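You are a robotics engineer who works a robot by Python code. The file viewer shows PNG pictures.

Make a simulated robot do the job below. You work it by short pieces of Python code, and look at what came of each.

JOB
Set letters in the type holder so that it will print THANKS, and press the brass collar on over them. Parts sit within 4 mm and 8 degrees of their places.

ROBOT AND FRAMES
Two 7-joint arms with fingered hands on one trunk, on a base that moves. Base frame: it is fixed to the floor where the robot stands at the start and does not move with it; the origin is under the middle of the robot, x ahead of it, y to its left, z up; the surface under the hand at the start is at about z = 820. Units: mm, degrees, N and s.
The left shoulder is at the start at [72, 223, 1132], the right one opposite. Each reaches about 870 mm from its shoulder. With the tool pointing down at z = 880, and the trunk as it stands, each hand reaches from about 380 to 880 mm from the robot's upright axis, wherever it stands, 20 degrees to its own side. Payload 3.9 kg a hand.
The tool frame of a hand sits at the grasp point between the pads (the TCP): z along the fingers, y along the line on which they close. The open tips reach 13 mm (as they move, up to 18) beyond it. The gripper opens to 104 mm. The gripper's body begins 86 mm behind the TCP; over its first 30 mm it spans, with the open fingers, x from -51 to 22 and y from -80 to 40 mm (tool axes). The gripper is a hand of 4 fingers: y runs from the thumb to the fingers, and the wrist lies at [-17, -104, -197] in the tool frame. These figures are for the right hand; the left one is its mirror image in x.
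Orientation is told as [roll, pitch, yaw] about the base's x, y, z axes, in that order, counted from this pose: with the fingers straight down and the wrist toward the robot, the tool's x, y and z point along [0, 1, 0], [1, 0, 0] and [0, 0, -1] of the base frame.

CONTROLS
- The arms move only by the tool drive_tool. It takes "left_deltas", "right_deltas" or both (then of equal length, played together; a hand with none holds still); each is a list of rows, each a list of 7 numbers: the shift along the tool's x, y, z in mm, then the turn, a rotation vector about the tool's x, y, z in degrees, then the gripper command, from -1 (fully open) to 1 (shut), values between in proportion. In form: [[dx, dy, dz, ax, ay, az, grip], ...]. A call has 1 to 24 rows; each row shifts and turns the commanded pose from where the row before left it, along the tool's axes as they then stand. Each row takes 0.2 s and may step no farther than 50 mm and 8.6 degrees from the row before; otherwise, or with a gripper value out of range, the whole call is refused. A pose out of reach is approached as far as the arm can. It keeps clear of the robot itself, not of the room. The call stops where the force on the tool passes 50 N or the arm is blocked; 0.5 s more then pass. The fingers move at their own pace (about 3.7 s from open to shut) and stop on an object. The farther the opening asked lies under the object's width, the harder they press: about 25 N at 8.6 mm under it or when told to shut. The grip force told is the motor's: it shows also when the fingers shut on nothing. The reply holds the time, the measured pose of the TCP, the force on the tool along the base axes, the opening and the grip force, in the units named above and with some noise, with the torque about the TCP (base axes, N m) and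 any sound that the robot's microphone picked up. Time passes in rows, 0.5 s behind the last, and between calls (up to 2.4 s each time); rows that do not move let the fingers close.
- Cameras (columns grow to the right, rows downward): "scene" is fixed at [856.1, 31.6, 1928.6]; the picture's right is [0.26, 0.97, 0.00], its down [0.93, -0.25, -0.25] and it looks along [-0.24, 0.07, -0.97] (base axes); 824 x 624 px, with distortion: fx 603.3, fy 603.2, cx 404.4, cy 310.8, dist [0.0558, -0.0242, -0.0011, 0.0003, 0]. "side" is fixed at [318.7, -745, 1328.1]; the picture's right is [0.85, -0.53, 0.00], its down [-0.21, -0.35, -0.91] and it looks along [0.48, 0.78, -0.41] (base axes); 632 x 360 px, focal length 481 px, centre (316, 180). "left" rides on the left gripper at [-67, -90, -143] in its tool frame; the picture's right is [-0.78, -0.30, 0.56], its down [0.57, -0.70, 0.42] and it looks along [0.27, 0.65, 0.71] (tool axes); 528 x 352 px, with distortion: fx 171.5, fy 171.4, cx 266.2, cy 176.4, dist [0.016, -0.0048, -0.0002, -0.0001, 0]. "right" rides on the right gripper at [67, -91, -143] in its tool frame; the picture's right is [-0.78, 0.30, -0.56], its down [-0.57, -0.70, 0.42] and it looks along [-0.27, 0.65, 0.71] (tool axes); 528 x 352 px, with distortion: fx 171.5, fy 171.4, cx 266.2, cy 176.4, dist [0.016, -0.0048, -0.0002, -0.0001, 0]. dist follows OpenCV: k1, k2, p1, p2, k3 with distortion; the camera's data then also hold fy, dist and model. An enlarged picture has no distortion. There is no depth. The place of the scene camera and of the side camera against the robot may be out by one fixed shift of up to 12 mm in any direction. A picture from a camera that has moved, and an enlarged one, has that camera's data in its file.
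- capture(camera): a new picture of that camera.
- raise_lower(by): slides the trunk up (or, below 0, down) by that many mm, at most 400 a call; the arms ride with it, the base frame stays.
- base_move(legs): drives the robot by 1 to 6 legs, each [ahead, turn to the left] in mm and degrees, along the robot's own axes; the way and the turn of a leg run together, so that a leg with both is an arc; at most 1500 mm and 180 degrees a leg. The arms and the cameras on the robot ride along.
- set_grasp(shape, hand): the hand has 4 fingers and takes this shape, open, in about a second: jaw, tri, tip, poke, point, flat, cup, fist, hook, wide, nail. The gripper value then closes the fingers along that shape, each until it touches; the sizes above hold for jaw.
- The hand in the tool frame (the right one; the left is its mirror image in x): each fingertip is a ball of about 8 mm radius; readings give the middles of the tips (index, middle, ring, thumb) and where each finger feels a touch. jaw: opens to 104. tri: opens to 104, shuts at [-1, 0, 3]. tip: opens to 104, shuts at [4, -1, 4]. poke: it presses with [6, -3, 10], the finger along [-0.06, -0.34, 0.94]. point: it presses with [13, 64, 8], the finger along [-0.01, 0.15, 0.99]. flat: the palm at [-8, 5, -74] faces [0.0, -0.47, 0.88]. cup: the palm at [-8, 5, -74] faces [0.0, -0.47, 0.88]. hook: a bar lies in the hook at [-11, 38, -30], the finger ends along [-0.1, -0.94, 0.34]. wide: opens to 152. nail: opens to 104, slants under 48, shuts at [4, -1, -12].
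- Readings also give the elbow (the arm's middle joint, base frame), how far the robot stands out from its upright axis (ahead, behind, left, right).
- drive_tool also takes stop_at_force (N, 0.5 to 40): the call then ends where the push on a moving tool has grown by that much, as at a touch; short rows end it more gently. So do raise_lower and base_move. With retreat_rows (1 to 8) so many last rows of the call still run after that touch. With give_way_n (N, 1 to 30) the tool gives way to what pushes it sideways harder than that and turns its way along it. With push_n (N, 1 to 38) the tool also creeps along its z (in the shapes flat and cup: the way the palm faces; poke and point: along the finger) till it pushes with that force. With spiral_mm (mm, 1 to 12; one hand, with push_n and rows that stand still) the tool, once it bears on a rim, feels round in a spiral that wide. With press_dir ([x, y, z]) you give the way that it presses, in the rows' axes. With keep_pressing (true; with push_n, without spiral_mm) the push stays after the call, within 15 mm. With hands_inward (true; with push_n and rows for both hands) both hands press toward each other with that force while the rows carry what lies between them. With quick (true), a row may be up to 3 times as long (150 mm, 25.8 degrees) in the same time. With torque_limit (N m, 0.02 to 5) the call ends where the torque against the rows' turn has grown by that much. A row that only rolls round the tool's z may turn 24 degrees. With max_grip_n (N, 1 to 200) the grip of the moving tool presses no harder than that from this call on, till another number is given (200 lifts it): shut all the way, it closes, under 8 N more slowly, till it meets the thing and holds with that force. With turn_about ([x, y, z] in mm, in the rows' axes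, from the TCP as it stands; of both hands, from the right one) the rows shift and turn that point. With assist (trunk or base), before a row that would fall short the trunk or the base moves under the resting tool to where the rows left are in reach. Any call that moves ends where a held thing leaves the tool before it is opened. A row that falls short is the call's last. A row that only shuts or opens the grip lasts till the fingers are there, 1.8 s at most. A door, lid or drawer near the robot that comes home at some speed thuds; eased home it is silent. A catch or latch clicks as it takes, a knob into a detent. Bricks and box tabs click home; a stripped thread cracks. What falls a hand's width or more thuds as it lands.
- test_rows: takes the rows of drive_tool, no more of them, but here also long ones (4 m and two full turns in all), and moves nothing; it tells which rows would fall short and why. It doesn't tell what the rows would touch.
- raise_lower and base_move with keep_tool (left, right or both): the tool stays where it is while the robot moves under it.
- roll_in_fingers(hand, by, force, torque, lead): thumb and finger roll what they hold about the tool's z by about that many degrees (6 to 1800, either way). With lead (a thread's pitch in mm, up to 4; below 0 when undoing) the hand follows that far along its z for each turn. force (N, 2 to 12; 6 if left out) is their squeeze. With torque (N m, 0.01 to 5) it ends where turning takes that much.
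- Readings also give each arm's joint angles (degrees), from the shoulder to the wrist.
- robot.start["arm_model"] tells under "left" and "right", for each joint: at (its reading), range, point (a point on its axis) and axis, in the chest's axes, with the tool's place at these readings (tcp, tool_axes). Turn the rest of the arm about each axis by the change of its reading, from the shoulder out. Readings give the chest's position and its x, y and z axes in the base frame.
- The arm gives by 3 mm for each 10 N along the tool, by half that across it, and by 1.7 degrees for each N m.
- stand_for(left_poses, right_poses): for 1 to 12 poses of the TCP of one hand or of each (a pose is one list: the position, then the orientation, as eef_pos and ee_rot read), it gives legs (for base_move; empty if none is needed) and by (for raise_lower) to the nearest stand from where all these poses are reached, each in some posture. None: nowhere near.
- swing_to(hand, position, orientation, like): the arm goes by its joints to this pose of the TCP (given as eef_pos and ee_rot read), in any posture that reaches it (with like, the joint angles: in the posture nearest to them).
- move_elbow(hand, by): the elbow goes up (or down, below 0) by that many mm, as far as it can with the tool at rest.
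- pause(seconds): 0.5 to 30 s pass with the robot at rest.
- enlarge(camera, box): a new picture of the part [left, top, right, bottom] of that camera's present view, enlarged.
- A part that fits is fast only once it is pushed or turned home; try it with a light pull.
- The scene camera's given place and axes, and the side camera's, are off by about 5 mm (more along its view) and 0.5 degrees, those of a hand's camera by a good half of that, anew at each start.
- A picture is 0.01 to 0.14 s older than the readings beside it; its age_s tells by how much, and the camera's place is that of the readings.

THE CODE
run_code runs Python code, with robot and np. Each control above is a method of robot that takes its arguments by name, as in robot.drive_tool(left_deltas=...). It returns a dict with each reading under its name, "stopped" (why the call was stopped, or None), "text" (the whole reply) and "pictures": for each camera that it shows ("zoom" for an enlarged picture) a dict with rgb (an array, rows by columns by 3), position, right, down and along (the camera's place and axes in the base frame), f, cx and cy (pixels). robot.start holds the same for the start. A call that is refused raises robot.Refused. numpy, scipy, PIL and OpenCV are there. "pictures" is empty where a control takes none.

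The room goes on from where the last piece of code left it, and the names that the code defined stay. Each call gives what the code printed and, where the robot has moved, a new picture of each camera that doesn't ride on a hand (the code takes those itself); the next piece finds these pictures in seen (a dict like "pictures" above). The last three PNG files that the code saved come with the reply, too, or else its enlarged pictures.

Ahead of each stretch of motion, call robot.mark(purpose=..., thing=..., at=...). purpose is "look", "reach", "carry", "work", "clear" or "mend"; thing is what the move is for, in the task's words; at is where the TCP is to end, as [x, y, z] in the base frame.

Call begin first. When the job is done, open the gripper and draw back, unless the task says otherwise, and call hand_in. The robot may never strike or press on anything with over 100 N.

Request:
begin()

```text
The code runs in /workdir/runs/start0.
clock: 0.0
left_eef_pos: [451.8, 385.4, 1109.3]
left_ee_rot: [-0.1, -0.1, -0.1]
left_contact_force: [-0.3, 0.2, -0.1]
left_wrist_torque: [0.01, -0.02, -0.01]
left_width: 103.7
left_finger_force: 0.0
left_shape: jaw
left_fingertips: [[-12.2, 59.7, 2.9], [10.5, 60.3, 3.8], [35.4, 59.8, 0.2], [0.5, -59.8, 1.5]]
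left_joint angles: [6.0, 72.5, 32.2, 130.6, 77.5, -99.9, 31.8]
left_elbow: [112.9, 504.4, 1061.7]
right_eef_pos: [504.4, -24.9, 1091.3]
right_ee_rot: [0.1, -0.1, 0.0]
right_contact_force: [0.0, -0.1, 0.0]
right_wrist_torque: [-0.02, 0.0, 0.04]
right_width: 103.5
right_finger_force: 0.0
right_shape: jaw
right_fingertips: [[11.9, 59.8, 3.1], [-11.5, 60.2, 4.0], [-35.6, 59.4, -0.3], [-0.2, -60.3, 0.6]]
right_joint angles: [87.5, 55.2, -52.0, 107.6, -110.0, 96.1, -113.2]
right_elbow: [333.9, -366.3, 1205.0]
trunk travel left (down, up): [-585.0, 355.0]
robot x, y, heading: [-3.0, 2.2, 0.2]
stands out: [582.0, 235.0, 578.0, 437.0]
chest position: [-1.5, 0.2, 1131.5]
chest axes: [[1.0, 0.0, -0.0002], [0.0, 1.0, -0.0001], [0.0002, 0.0001, 1.0]]
at 0 s; pictures: scene, side
```

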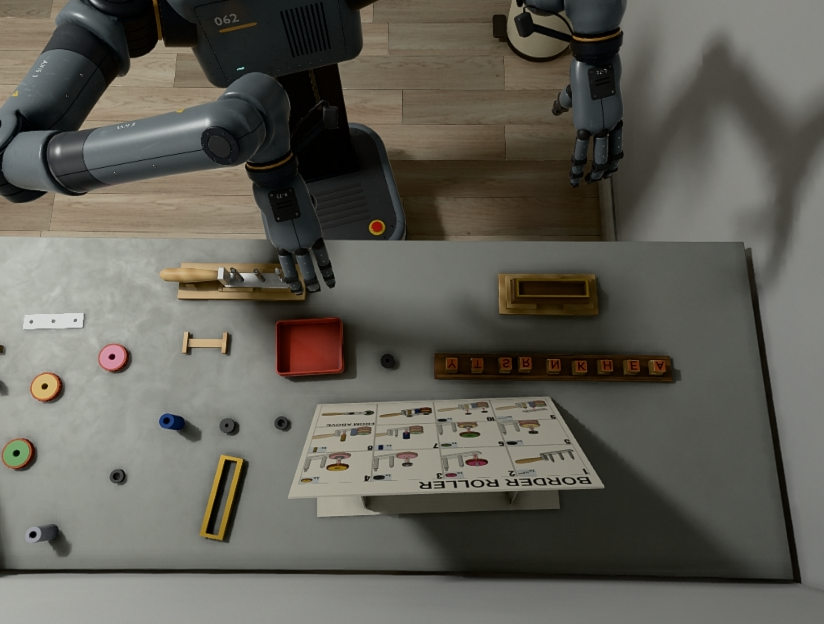

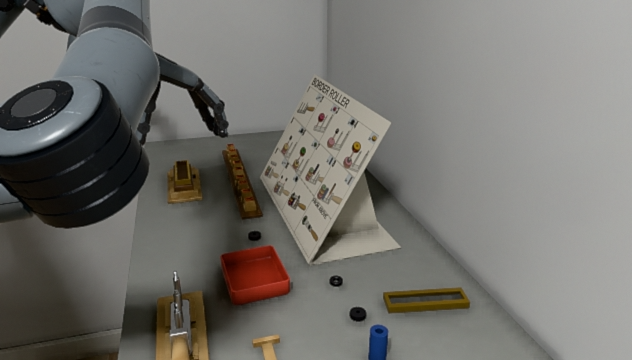

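```python
import numpy as np, cv2
from PIL import Image
print(robot.start.keys())
for k,v in robot.start['pictures'].items(): print(k,{a:b for a,b in v.items() if a!='rgb'})
print(robot.start['arm_model'])
def zoom(cam,box,name):
    r=robot.enlarge(camera=cam,box=box)
    p=r['pictures']['zoom']
    Image.fromarray(p['rgb']).save(name+'.png')
    print(name,p['rgb'].shape,{a:b for a,b in p.items() if a!='rgb'})
    return p
z1=zoom('scene',[425,335,555,400],'z1')
z2=zoom('scene',[550,335,690,400],'z2')
z3=zoom('scene',[485,255,615,335],'z3')
```

```text
dict_keys(['stopped', 'text', 'clock', 'left_eef_pos', 'left_ee_rot', 'left_contact_force', 'left_wrist_torque', 'left_width', 'left_finger_force', 'left_shape', 'left_fingertips', 'left_joint angles', 'left_elbow', 'right_eef_pos', 'right_ee_rot', 'right_contact_force', 'right_wrist_torque', 'right_width', 'right_finger_force', 'right_shape', 'right_fingertips', 'right_joint angles', 'right_elbow', 'trunk travel left (down, up)', 'robot x, y, heading', 'stands out', 'chest position', 'chest axes', 'pictures', 'arm_model'])
scene {'position': array([ 856.1,   31.6, 1928.6]), 'right': array([0.2615, 0.9652, 0.    ]), 'down': array([ 0.9346, -0.2532, -0.2496]), 'along': array([-0.2409,  0.0653, -0.9683]), 'f': 603.3, 'cx': 404.4, 'cy': 310.8, 'fy': 603.2, 'dist': array([ 0.0558, -0.0242, -0.0011,  0.0003,  0.    ]), 'model': 'radial', 'age_s': 0.114}
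right {'position': array([ 414.3,   42.3, 1234.7]), 'right': array([ 0.2973, -0.7747,  0.558 ]), 'down': array([-0.701 , -0.5739, -0.4234]), 'along': array([ 0.6483, -0.2653, -0.7137]), 'f': 171.5, 'cx': 266.2, 'cy': 176.4, 'fy': 171.4, 'dist': array([ 0.016 , -0.0048, -0.0002, -0.0001,  0.    ]), 'model': 'radial', 'age_s': 0.025}
left {'position': array([ 362.5,  319.8, 1252.4]), 'right': array([-0.2949, -0.7769, -0.5563]), 'down': array([-0.7026,  0.5709, -0.4248]), 'along': array([ 0.6476,  0.2656, -0.7142]), 'f': 171.5, 'cx': 266.2, 'cy': 176.4, 'fy': 171.4, 'dist': array([ 0.016 , -0.0048, -0.0002, -0.0001,  0.    ]), 'model': 'radial', 'age_s': 0.046}
side {'position': array([ 318.7, -745. , 1328.1]), 'right': array([ 0.85  , -0.5268,  0.    ]), 'down': array([-0.214 , -0.3453, -0.9138]), 'along': array([ 0.4813,  0.7767, -0.4062]), 'f': 480.7, 'cx': 316.0, 'cy': 180.0, 'age_s': 0.081}
{'left': {'at': [5.97, 72.51, 32.18, 130.64, 77.51, -99.9, 31.76], 'range': [[-66.0, 170.0], [-23.0, 147.0], [-147.0, 147.0], [2.0, 144.0], [-164.0, 164.0], [-115.0, 115.0], [-172.0, 172.0]], 'point': [[69.8, 153.4, 0.1], [72.0, 222.9, 0.2], [77.1, 305.6, -25.6], [112.8, 502.5, -68.2], [191.3, 470.1, 6.4], [348.2, 402.3, 174.6], [381.3, 402.3, 130.7]], 'axis': [[0.0, -0.9553, -0.2956], [0.9946, -0.0307, 0.0995], [-0.0592, -0.9529, 0.2975], [0.6022, -0.2718, -0.7506], [-0.5655, 0.5184, -0.6414], [-0.42, -0.8504, -0.317], [-0.602, -0.0004, 0.7985]], 'slides': [False, False, False, False, False, False, False], 'tcp': [452.7, 385.5, -21.9], 'tool_axes': [[-0.0004, 1.0, 0.0002], [1.0, 0.0004, 0.0002], [0.0002, 0.0002, -1.0]]}, 'right': {'at': [87.45, 55.16, -51.97, 107.64, -109.95, 96.12, -113.22], 'range': [[-66.0, 170.0], [-23.0, 147.0], [-147.0, 147.0], [2.0, 144.0], [-164.0, 164.0],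 [-115.0, 115.0], [-172.0, 172.0]], 'point': [[69.8, -153.7, 0.1], [90.3, -217.4, 18.8], [158.7, -269.3, 31.7], [333.3, -367.4, 73.2], [387.4, -277.8, 115.9], [399.9, -41.8, 156.2], [433.0, -41.8, 112.3]], 'axis': [[0.0, -0.9554, 0.2954], [-0.0443, -0.2951, -0.9544], [0.7875, -0.5981, 0.1484], [-0.3438, -0.2265, 0.9113], [0.2488, 0.9138, 0.321], [-0.7338, 0.3941, -0.5533], [0.602, 0.0, -0.7985]], 'slides': [False, False, False, False, False, False, False], 'tcp': [504.4, -25.0, -40.3], 'tool_axes': [[-0.0001, 1.0, -0.0001], [1.0, 0.0001, 0.0003], [0.0003, -0.0001, -1.0]]}}
z1 (626, 824, 3) {'position': array([ 856.1,   31.6, 1928.6]), 'right': array([0.2615, 0.9652, 0.    ]), 'down': array([ 0.9346, -0.2532, -0.2496]), 'along': array([-0.2409,  0.0653, -0.9683]), 'f': 3839.3, 'cx': -130.9, 'cy': -47.7, 'age_s': 0.114}
z2 (626, 824, 3) {'position': array([ 856.1,   31.6, 1928.6]), 'right': array([0.2615, 0.9652, 0.    ]), 'down': array([ 0.9346, -0.2532, -0.2496]), 'along': array([-0.2409,  0.0653, -0.9683]), 'f': 3618.1, 'cx': -869.7, 'cy': -26.0, 'age_s': 0.114}
z3 (626, 824, 3) {'position': array([ 856.1,   31.6, 1928.6]), 'right': array([0.2615, 0.9652, 0.    ]), 'down': array([ 0.9346, -0.2532, -0.2496]), 'along': array([-0.2409,  0.0653, -0.9683]), 'f': 3860.8, 'cx': -514.9, 'cy': 413.7, 'age_s': 0.114}
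at 0 s; pictures: z1.png, z2.png, z3.png
```

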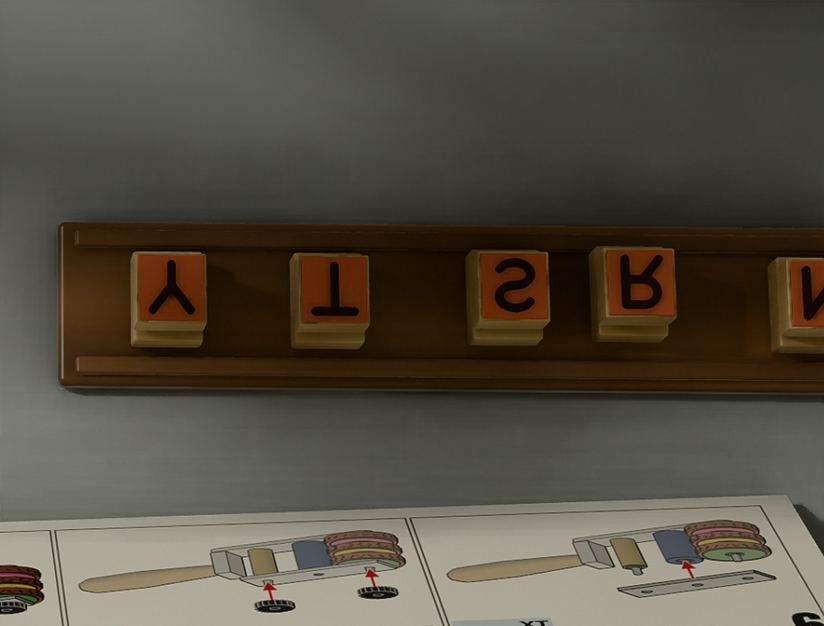

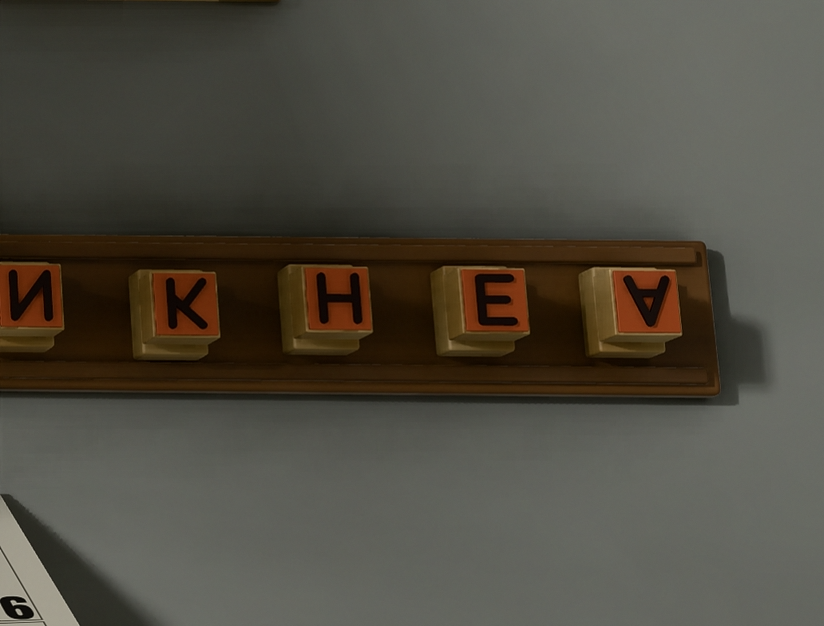

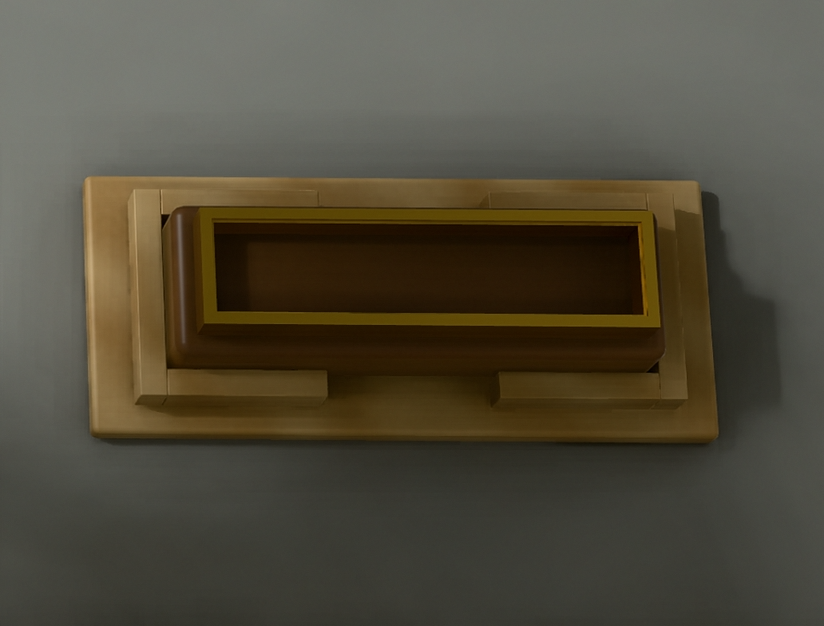

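```python
z4=zoom('scene',[165,445,285,550],'z4')
z5=zoom('side',[150,130,280,225],'z5')
z6=zoom('side',[370,265,490,335],'z6')
```

```text
z4 (626, 824, 3) {'position': array([ 856.1,   31.6, 1928.6]), 'right': array([0.2615, 0.9652, 0.    ]), 'down': array([ 0.9346, -0.2532, -0.2496]), 'along': array([-0.2409,  0.0653, -0.9683]), 'f': 3624.1, 'cx': 1479.9, 'cy': -799.5, 'age_s': 0.114}
z5 (360, 632, 3) {'position': array([ 318.7, -745. , 1328.1]), 'right': array([ 0.85  , -0.5268,  0.    ]), 'down': array([-0.214 , -0.3453, -0.9138]), 'along': array([ 0.4813,  0.7767, -0.4062]), 'f': 1821.4, 'cx': 698.7, 'cy': 189.5, 'age_s': 0.081}
z6 (360, 632, 3) {'position': array([ 318.7, -745. , 1328.1]), 'right': array([ 0.85  , -0.5268,  0.    ]), 'down': array([-0.214 , -0.3453, -0.9138]), 'along': array([ 0.4813,  0.7767, -0.4062]), 'f': 2472.0, 'cx': -270.3, 'cy': -437.1, 'age_s': 0.081}
at 0 s; pictures: z4.png, z5.png, z6.png
```

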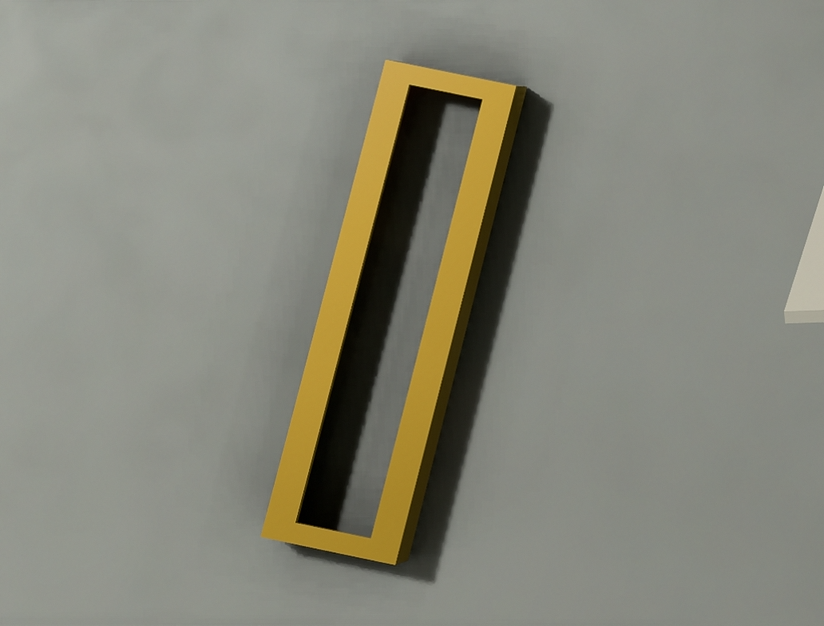

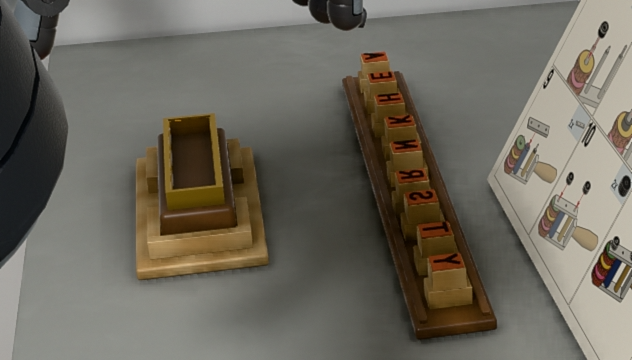

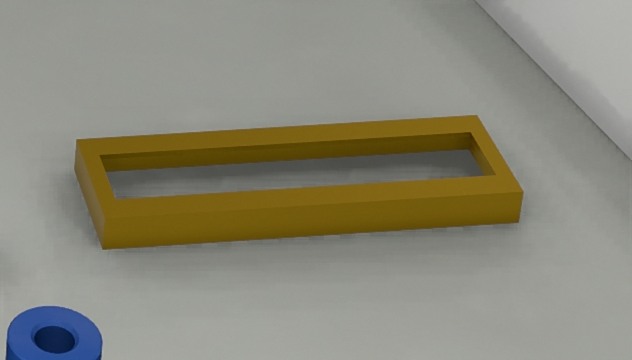

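```python
def cap(cam,name,scale=2):
    p=robot.capture(camera=cam)['pictures'][cam]
    im=Image.fromarray(p['rgb']); im.resize((im.width*scale,im.height*scale),Image.LANCZOS).save(name+'.png')
    return p
l0=cap('left','l0'); r0=cap('right','r0')
z7=zoom('scene',[280,385,620,525],'z7')
```

```text
z7 (626, 824, 3) {'position': array([ 856.1,   31.6, 1928.6]), 'right': array([0.2615, 0.9652, 0.    ]), 'down': array([ 0.9346, -0.2532, -0.2496]), 'along': array([-0.2409,  0.0653, -0.9683]), 'f': 1470.5, 'cx': 302.3, 'cy': -36.7, 'age_s': 0.114}
at 0 s; pictures: l0.png, r0.png, z7.png
```

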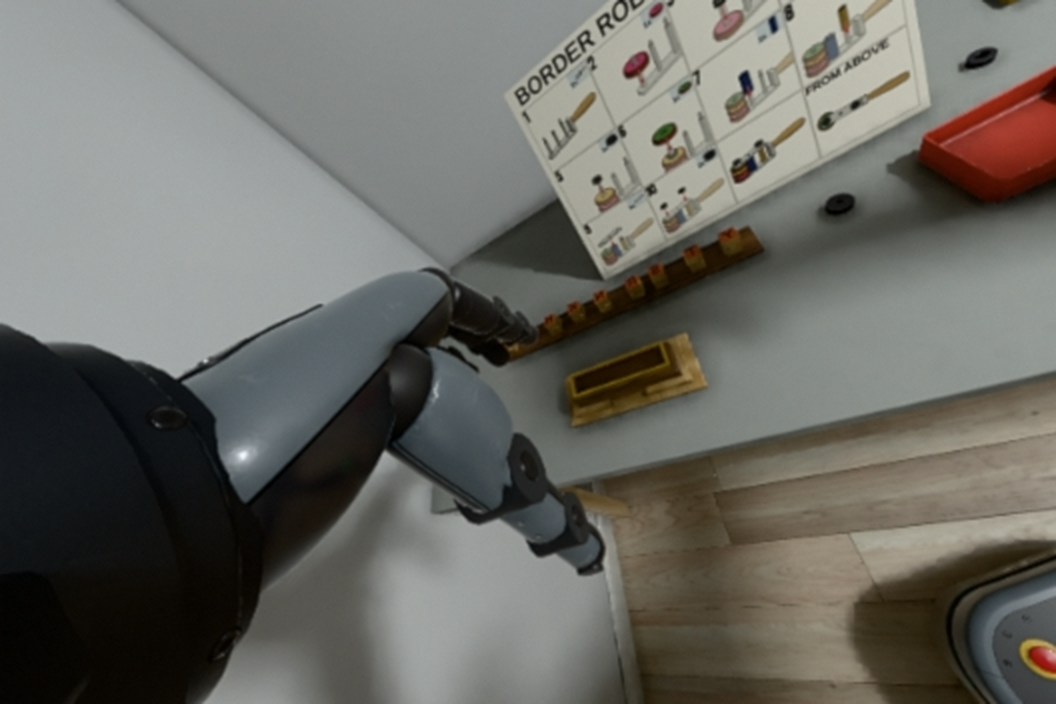

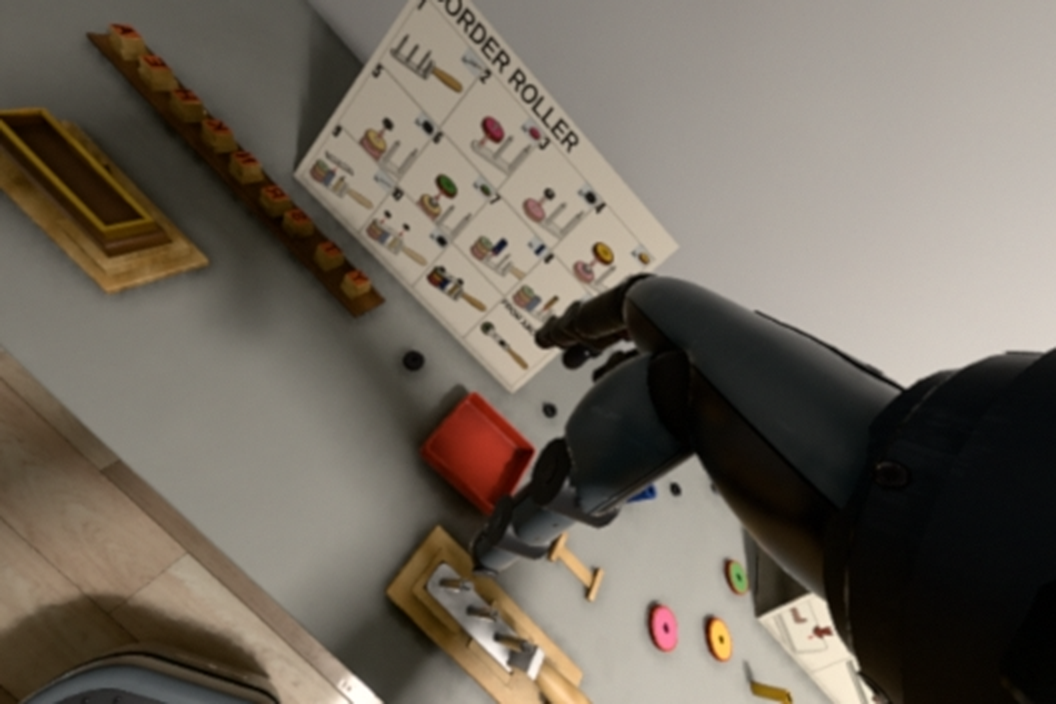

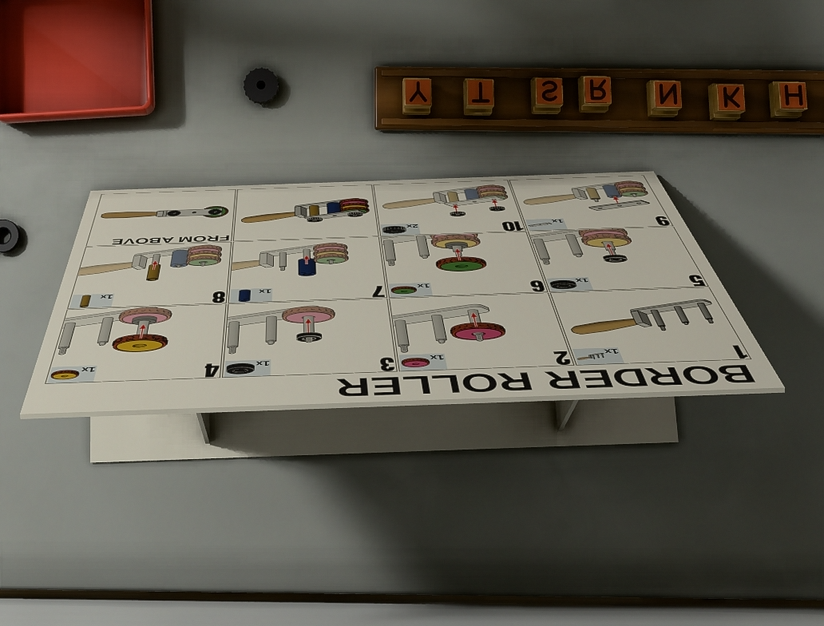

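```python
z8=zoom('right',[350,260,460,352],'z8')
z9=zoom('right',[0,0,130,150],'z9')
z10=zoom('left',[240,100,390,220],'z10')
```

```text
z8 (354, 528, 3) {'position': array([ 414.3,   42.3, 1234.7]), 'right': array([ 0.2973, -0.7747,  0.558 ]), 'down': array([-0.701 , -0.5739, -0.4234]), 'along': array([ 0.6483, -0.2653, -0.7137]), 'f': 665.6, 'cx': -269.1, 'cy': -320.8, 'age_s': 0.025}
z9 (354, 528, 3) {'position': array([ 414.3,   42.3, 1234.7]), 'right': array([ 0.2973, -0.7747,  0.558 ]), 'down': array([-0.701 , -0.5739, -0.4234]), 'along': array([ 0.6483, -0.2653, -0.7137]), 'f': 403.1, 'cx': 627.5, 'cy': 415.3, 'age_s': 0.025}
z10 (354, 528, 3) {'position': array([ 362.5,  319.8, 1252.4]), 'right': array([-0.2949, -0.7769, -0.5563]), 'down': array([-0.7026,  0.5709, -0.4248]), 'along': array([ 0.6476,  0.2656, -0.7142]), 'f': 507.2, 'cx': 120.8, 'cy': 225.3, 'age_s': 0.046}
at 0 s; pictures: z8.png, z9.png, z10.png
```

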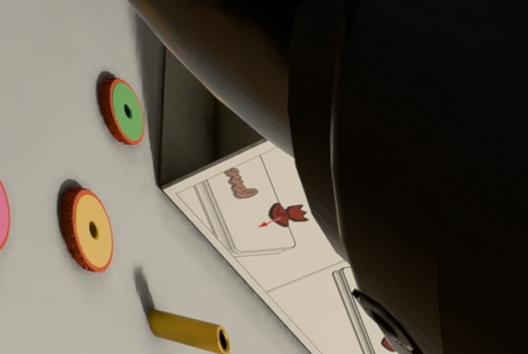

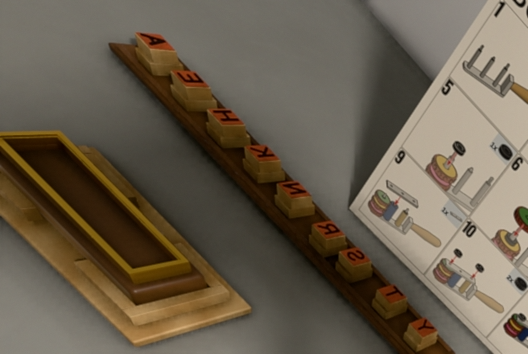

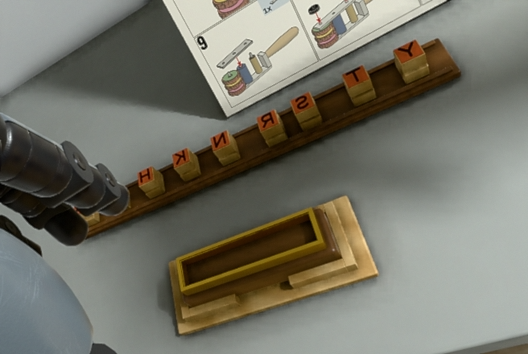

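```python
def ray(p,u,v):
    if 'dist' in p and p.get('dist') is not None:
        K=np.array([[p['f'],0,p['cx']],[0,p.get('fy',p['f']),p['cy']],[0,0,1]])
        x,y=cv2.undistortPoints(np.array([[[u,v]]],float),K,np.array(p['dist'],float))[0,0]
    else:
        x=(u-p['cx'])/p['f']; y=(v-p['cy'])/p['f']
    d=x*np.array(p['right'])+y*np.array(p['down'])+np.array(p['along'])
    return np.array(p['position'],float),d/np.linalg.norm(d)
def atz(p,u,v,z):
    o,d=ray(p,u,v); return o+d*(z-o[2])/d[2]
def proj(p,X):
    X=np.atleast_2d(X)-np.array(p['position'])
    c=np.stack([X@p['right'],X@p['down'],X@p['along']],1)
    x=c[:,0]/c[:,2]; y=c[:,1]/c[:,2]
    if 'dist' in p and p.get('dist') is not None:
        k1,k2,p1,p2,k3=p['dist']; r2=x*x+y*y; s=1+k1*r2+k2*r2*r2+k3*r2**3
        x,y=x*s+2*p1*x*y+p2*(r2+2*x*x), y*s+p1*(r2+2*y*y)+2*p2*x*y
    return np.stack([p['f']*x+p['cx'],p.get('fy',p['f'])*y+p['cy']],1)
def tri(obs):
    A=np.zeros((3,3)); b=np.zeros(3); rs=[ray(*o) for o in obs]
    for o,d in rs:
        M=np.eye(3)-np.outer(d,d); A+=M; b+=M@o
    X=np.linalg.solve(A,b)
    return X,[float(np.linalg.norm((np.eye(3)-np.outer(d,d))@(X-o))) for o,d in rs]
np.set_printoptions(precision=2,suppress=True,linewidth=160)
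def show(p,name,box=None,scale=2,gamma=0.7,grid=0):
    a=p['rgb'] if isinstance(p,dict) else p
    if box is None: box=[0,0,a.shape[1],a.shape[0]]
    a=a[box[1]:box[3],box[0]:box[2]]
    a=(255*(a/255.)**gamma).clip(0,255).astype(np.uint8)
    a=cv2.resize(a,None,fx=scale,fy=scale,interpolation=cv2.INTER_CUBIC)
    Image.fromarray(a).save(name+'.png'); return a
s1=zoom('side',[220,170,280,230],'tmp'); show(s1,'s1',[140,0,500,360],3)
s2=zoom('side',[155,150,215,210],'tmp'); show(s2,'s2',[140,0,500,360],3)
show(z2,'z2b',[400,220,740,420],3)
import os; os.remove('tmp.png')
for nm,a,b in [('holder near-left top',(200,208),(165,196)),('holder nr top',(204,324),(224,191)),('holder far l',(654,211),(163,118)),('holder far r',(661,327),(215,114))]:
    print(nm,tri([(z3,*a),(z5,*b)]))
for a,b in [((386,60),(107,217)),((516,85),(77,140)),((396,565),(478,115)),((262,537),(523,191))]:
    print('collar',tri([(z4,*a),(z6,*b)]))
```

```text
tmp (360, 632, 3) {'position': array([ 318.7, -745. , 1328.1]), 'right': array([ 0.85, -0.53,  0.  ]), 'down': array([-0.21, -0.35, -0.91]), 'along': array([ 0.48,  0.78, -0.41]), 'f': 2884.0, 'cx': 712.0, 'cy': 60.0, 'age_s': 0.081}
tmp (360, 632, 3) {'position': array([ 318.7, -745. , 1328.1]), 'right': array([ 0.85, -0.53,  0.  ]), 'down': array([-0.21, -0.35, -0.91]), 'along': array([ 0.48,  0.78, -0.41]), 'f': 2884.0, 'cx': 1102.0, 'cy': 180.0, 'age_s': 0.081}
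holder near-left top (array([584.3 , 320.26, 858.8 ]), [0.4243062346552946, 0.4243062346553657])
holder nr top (array([618.38, 310.57, 858.07]), [0.22184903248807003, 0.22184903248809515])
holder far l (array([620.66, 445.82, 861.55]), [0.03935715561076924, 0.03935715561063837])
holder far r (array([654.11, 436.34, 860.77]), [0.16722191762516986, 0.16722191762556182])
collar (array([ 750.07, -275.34,  824.61]), [0.694138159107388, 0.6941381591073382])
collar (array([ 767.16, -239.59,  824.37]), [0.748772916269833, 0.7487729162696528])
collar (array([ 889.73, -299.3 ,  824.16]), [0.621837220622469, 0.6218372206221899])
collar (array([ 872.03, -334.89,  824.02]), [0.8682459993664746, 0.8682459993665707])
at 0 s; pictures: s1.png, s2.png, z2b.png
```

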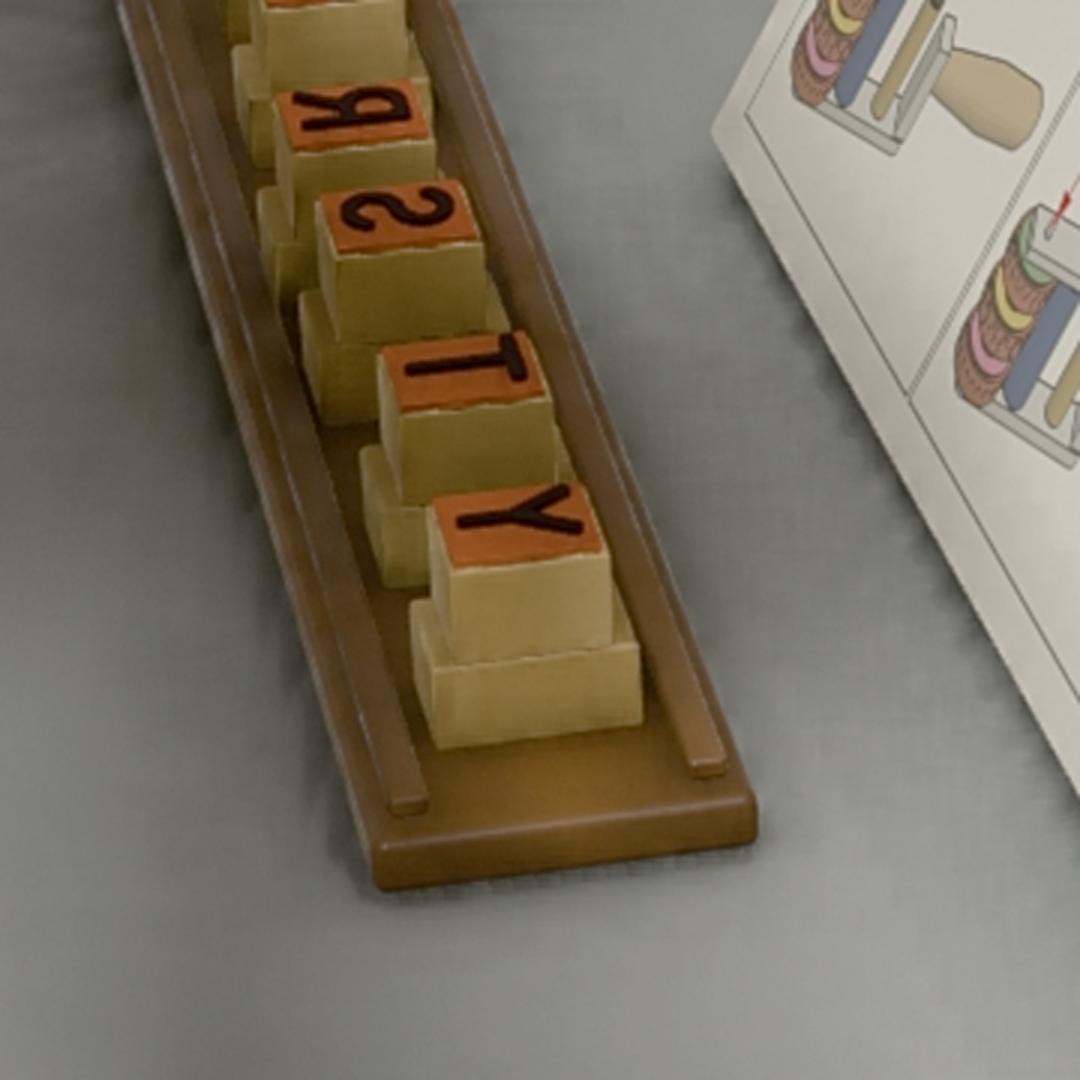

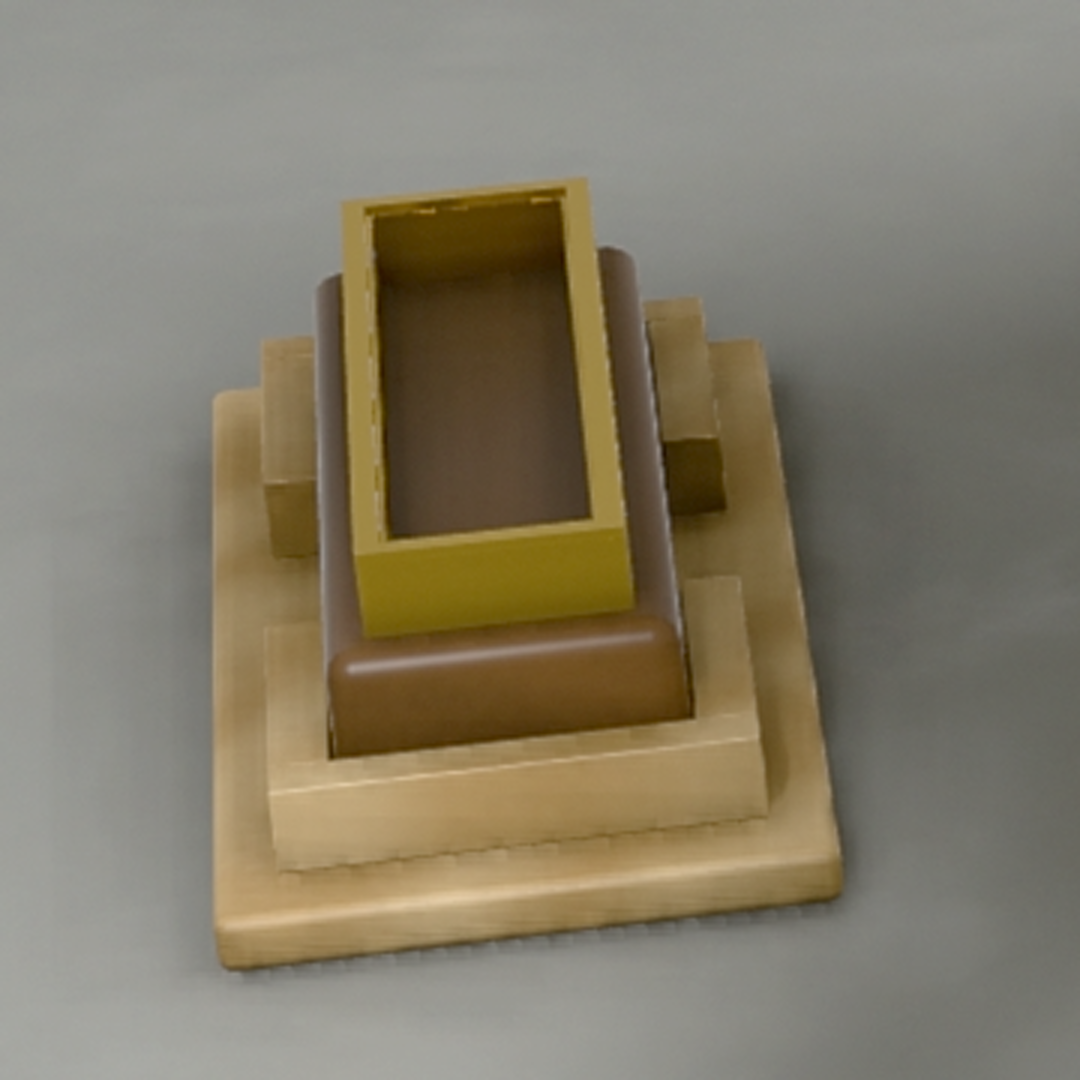

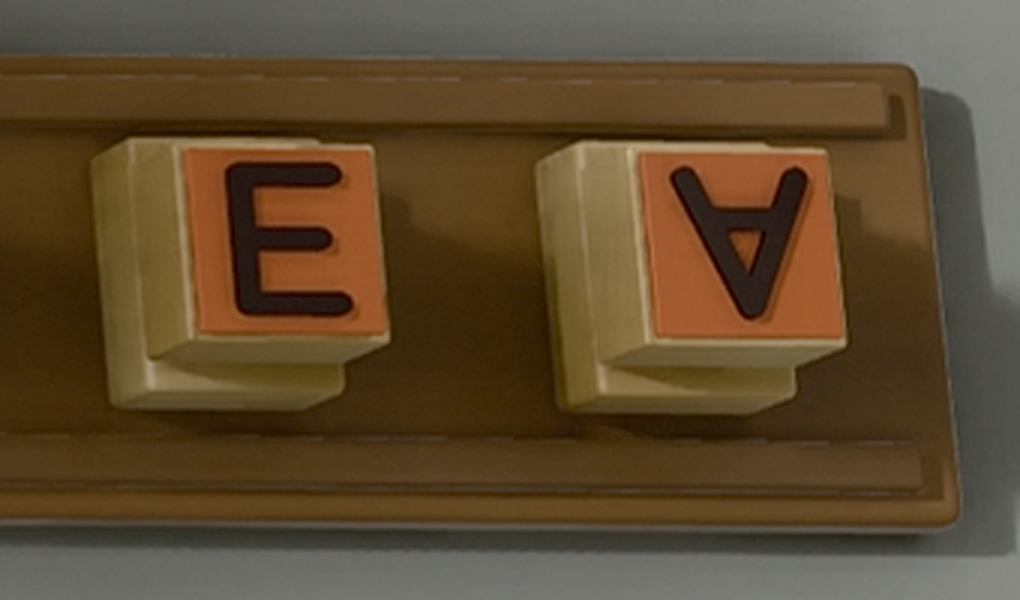

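```python
def zz(cam,box):
    return robot.enlarge(camera=cam,box=[int(round(b)) for b in box])['pictures']['zoom']
La=zz('left',[275,160,363,219]); show(La,'La',scale=2)
Lb=zz('left',[300,105,388,164]); show(Lb,'Lb',scale=2)
Ra=zz('right',[0,50,120,130]); show(Ra,'Ra',scale=2)
Rb=zz('right',[95,70,225,160])
Rc=zz('right',[30,5,160,95])
```

```text
at 0 s; pictures: La.png, Lb.png, Ra.png
```

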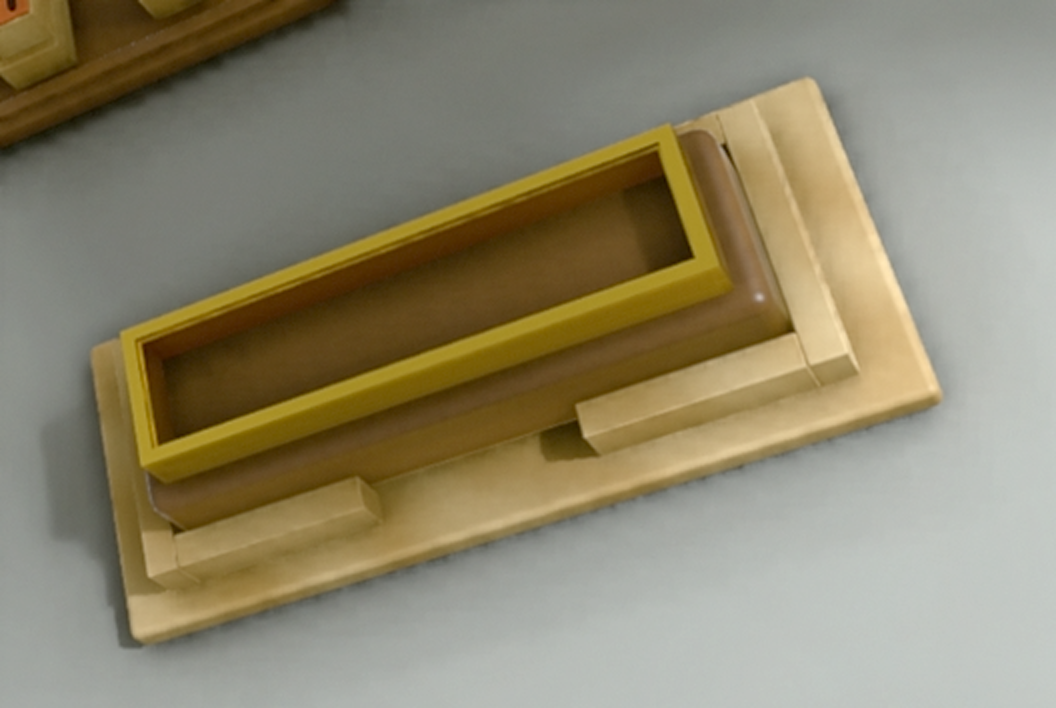

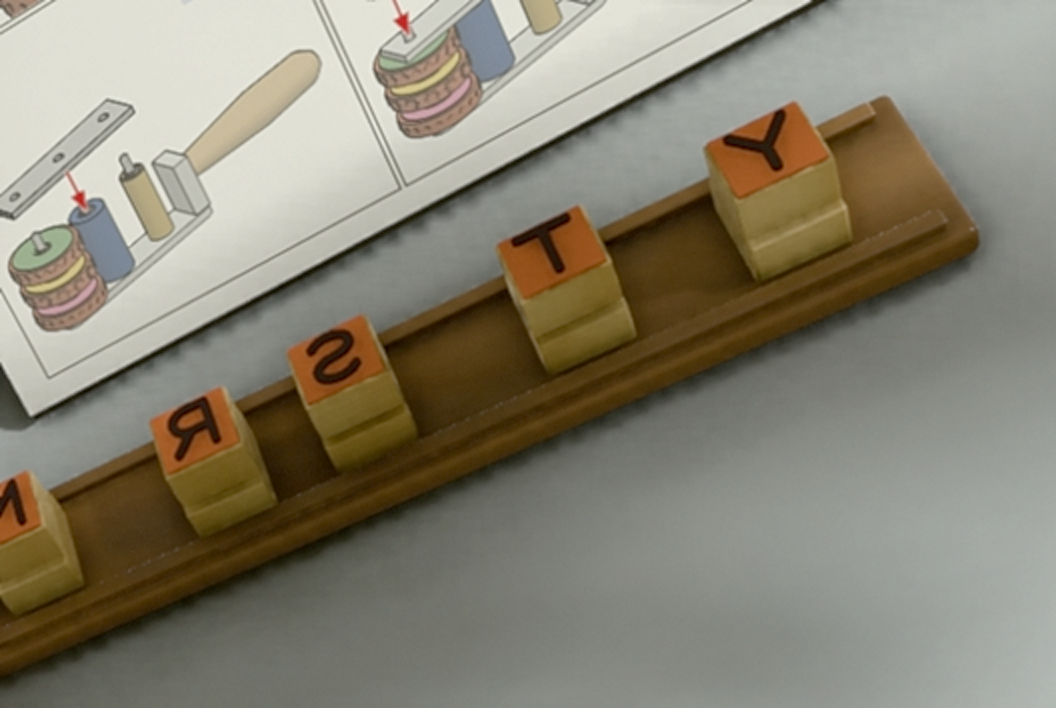

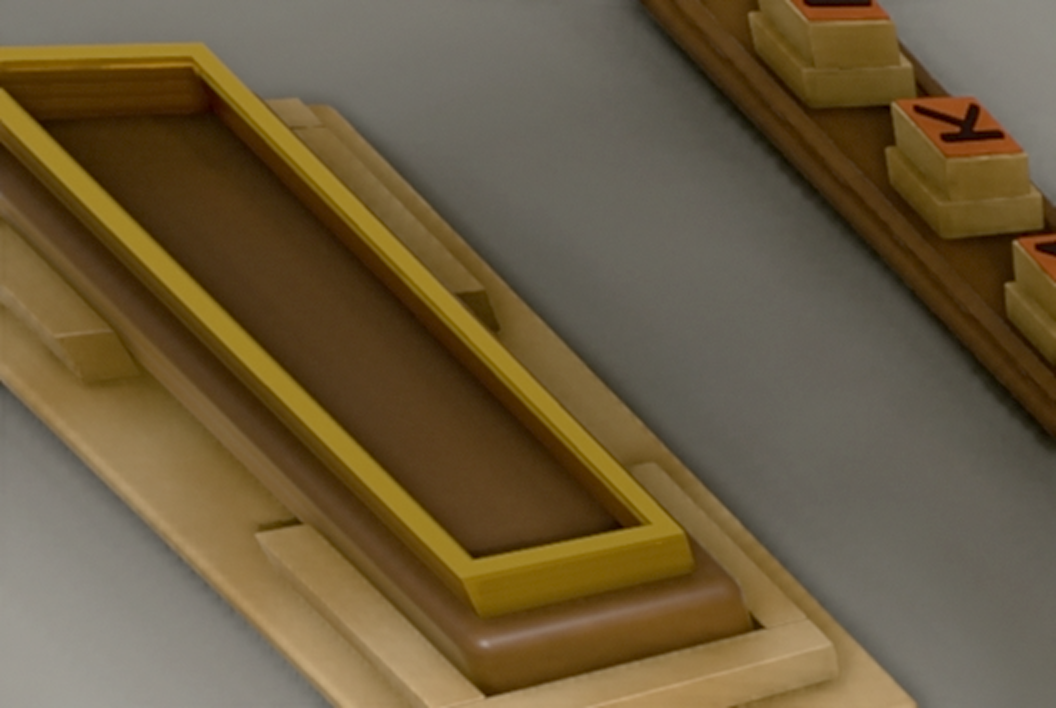

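```python
from scipy import ndimage as ndi
from scipy.optimize import least_squares
from scipy.spatial.transform import Rotation as Rot
def orange(p):
    a=p['rgb'].astype(float)+4
    return (a[...,0]-a[...,1])/(a[...,0]+a[...,1])
def faces(p,minarea=150):
    a=p['rgb'].astype(float)
    o=ndi.gaussian_filter(orange(p),0.7)
    m=(o>0.30)&(a[...,0]>75)
    m=ndi.binary_closing(m,iterations=3)
    lab,n=ndi.label(m); out=[]
    for i in range(1,n+1):
        ys,xs=np.nonzero(lab==i)
        if len(ys)<minarea: continue
        h=cv2.convexHull(np.stack([xs,ys],1).astype(np.int32))
        for e in np.linspace(0.01,0.12,23):
            q=cv2.approxPolyDP(h,e*cv2.arcLength(h,True),True)
            if len(q)<=4: break
        if len(q)==4: out.append(q[:,0].astype(float))
    return out
def refine_line(img,a,b,w=4,n=24,sign=0,trim=0.12):
    a=np.array(a,float); b=np.array(b,float); t=(b-a)/np.linalg.norm(b-a); nn=np.array([-t[1],t[0]])
    ss=np.linspace(trim,1-trim,n); ds=np.arange(-w,w+0.01,0.25)
    P=a+ss[:,None,None]*(b-a)+ds[None,:,None]*nn
    ch=[img] if img.ndim==2 else [img[...,k] for k in range(img.shape[2])]
    G=[ndi.gaussian_filter1d(ndi.map_coordinates(c.astype(float),[P[...,1],P[...,0]],order=1,mode='nearest'),3,axis=1,order=1,mode='nearest') for c in ch]
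    g=np.sqrt(sum(x**2 for x in G)) if sign==0 else sign*sum(G)
    # best straight line through the gradient ridge
    best=None
    for d0 in ds:
        idx=(d0+(ds[:,None]-d0)*np.linspace(0,1,n)[None,:]+w)/0.25
        v=ndi.map_coordinates(g,[np.broadcast_to(np.arange(n),idx.shape),idx],order=1).sum(1)
        j=v.argmax()
        if best is None or v[j]>best[0]: best=(v[j],d0,ds[j])
    c=best[1]+(best[2]-best[1])*np.linspace(0,1,n)
    gm=np.where(np.abs(ds[None]-c[:,None])<=1.25,np.maximum(g,0),0)**3
    d=(gm*ds).sum(1)/(gm.sum(1)+1e-12); wt=np.sqrt(gm.max(1)**(1/3))+1e-9
    k=np.polyfit(ss,d,1,w=wt)
    return a+nn*np.polyval(k,0), b+nn*np.polyval(k,1)
def isect(l1,l2):
    h=lambda q:np.array([q[0],q[1],1.])
    x=np.cross(np.cross(h(l1[0]),h(l1[1])),np.cross(h(l2[0]),h(l2[1]))); return x[:2]/x[2]
def refine_quad(img,q,w=3):
    L=[refine_line(img,q[i],q[(i+1)%4],w) for i in range(4)]
    return np.array([isect(L[i-1],L[i]) for i in range(4)])
def draw(p,quads,name,scale=2,gamma=0.7,box=None,pts=None,closed=True):
    if box is None: box=[0,0,p['rgb'].shape[1],p['rgb'].shape[0]]
    a=np.ascontiguousarray(show(p,name,box,scale,gamma))
    f=lambda q:(((np.array(q)-box[:2]+0.5)*scale-0.5)*16).round().astype(np.int32)
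    for q in quads: cv2.polylines(a,[f(q)],closed,(0,255,255),1,cv2.LINE_AA,4)
    if pts is not None:
        for q in pts: cv2.circle(a,tuple(int(x) for x in f(q)),40,(0,255,0),1,cv2.LINE_AA,4)
    Image.fromarray(a).save(name+'.png'); return a
Sa=zz('scene',[420,314,557,418]); Sb=zz('scene',[540,314,677,418]); Sh=zz('scene',[480,242,617,346])
s3=zz('side',[205,135,265,195])
Lc=zz('left',[255,125,343,184])
F={}
for nm,p in dict(Sa=Sa,Sb=Sb,s1=s1,s3=s3,Lb=Lb,Lc=Lc,Rb=Rb,Rc=Rc).items():
    F[nm]=(p,[refine_quad(orange(p),q) for q in faces(p)])
    print(nm,[q.mean(0).round(1).tolist() for q in F[nm][1]])
ims=[draw(*F[k],'tmp',scale=1) for k in F]
Image.fromarray(np.vstack([ims[0][200:420],ims[1][200:420]])).save('a.png')
Image.fromarray(np.hstack(ims[2:4])).save('b.png')
Image.fromarray(np.vstack([np.hstack(ims[4:6]),np.hstack(ims[6:8])])).save('c.png')
```

```text
Sa [[636.6, 293.1], [516.8, 296.4], [192.5, 298.0], [346.4, 299.6], [798.0, 303.8], [637.3, 302.0], [22.7, 568.3]]
Sb [[94.7, 304.1], [404.9, 307.3], [562.7, 308.8], [715.7, 310.2], [251.4, 312.7]]
s1 [[256.9, 38.8], [272.2, 72.7], [293.6, 123.0], [311.6, 174.4], [554.8, 196.2]]
s3 [[288.2, 60.3], [299.2, 91.9], [311.3, 126.7], [328.7, 162.5], [337.8, 201.6], [346.1, 248.8], [362.1, 282.7], [383.7, 333.3]]
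Lb [[383.1, 75.1], [275.5, 126.3], [167.6, 179.7], [97.0, 215.5], [9.5, 252.0]]
Lc [[435.9, 60.6], [365.3, 96.1], [268.8, 137.1], [189.1, 171.8], [116.9, 209.0]]
Rb [[119.8, 39.2], [174.9, 104.6], [220.4, 150.1], [282.7, 213.2], [335.9, 269.4], [484.8, 277.1]]
Rc [[140.2, 43.7], [198.3, 105.9], [259.7, 171.0], [319.1, 230.0], [374.4, 293.0]]
at 0 s; pictures: a.png, b.png, c.png
```

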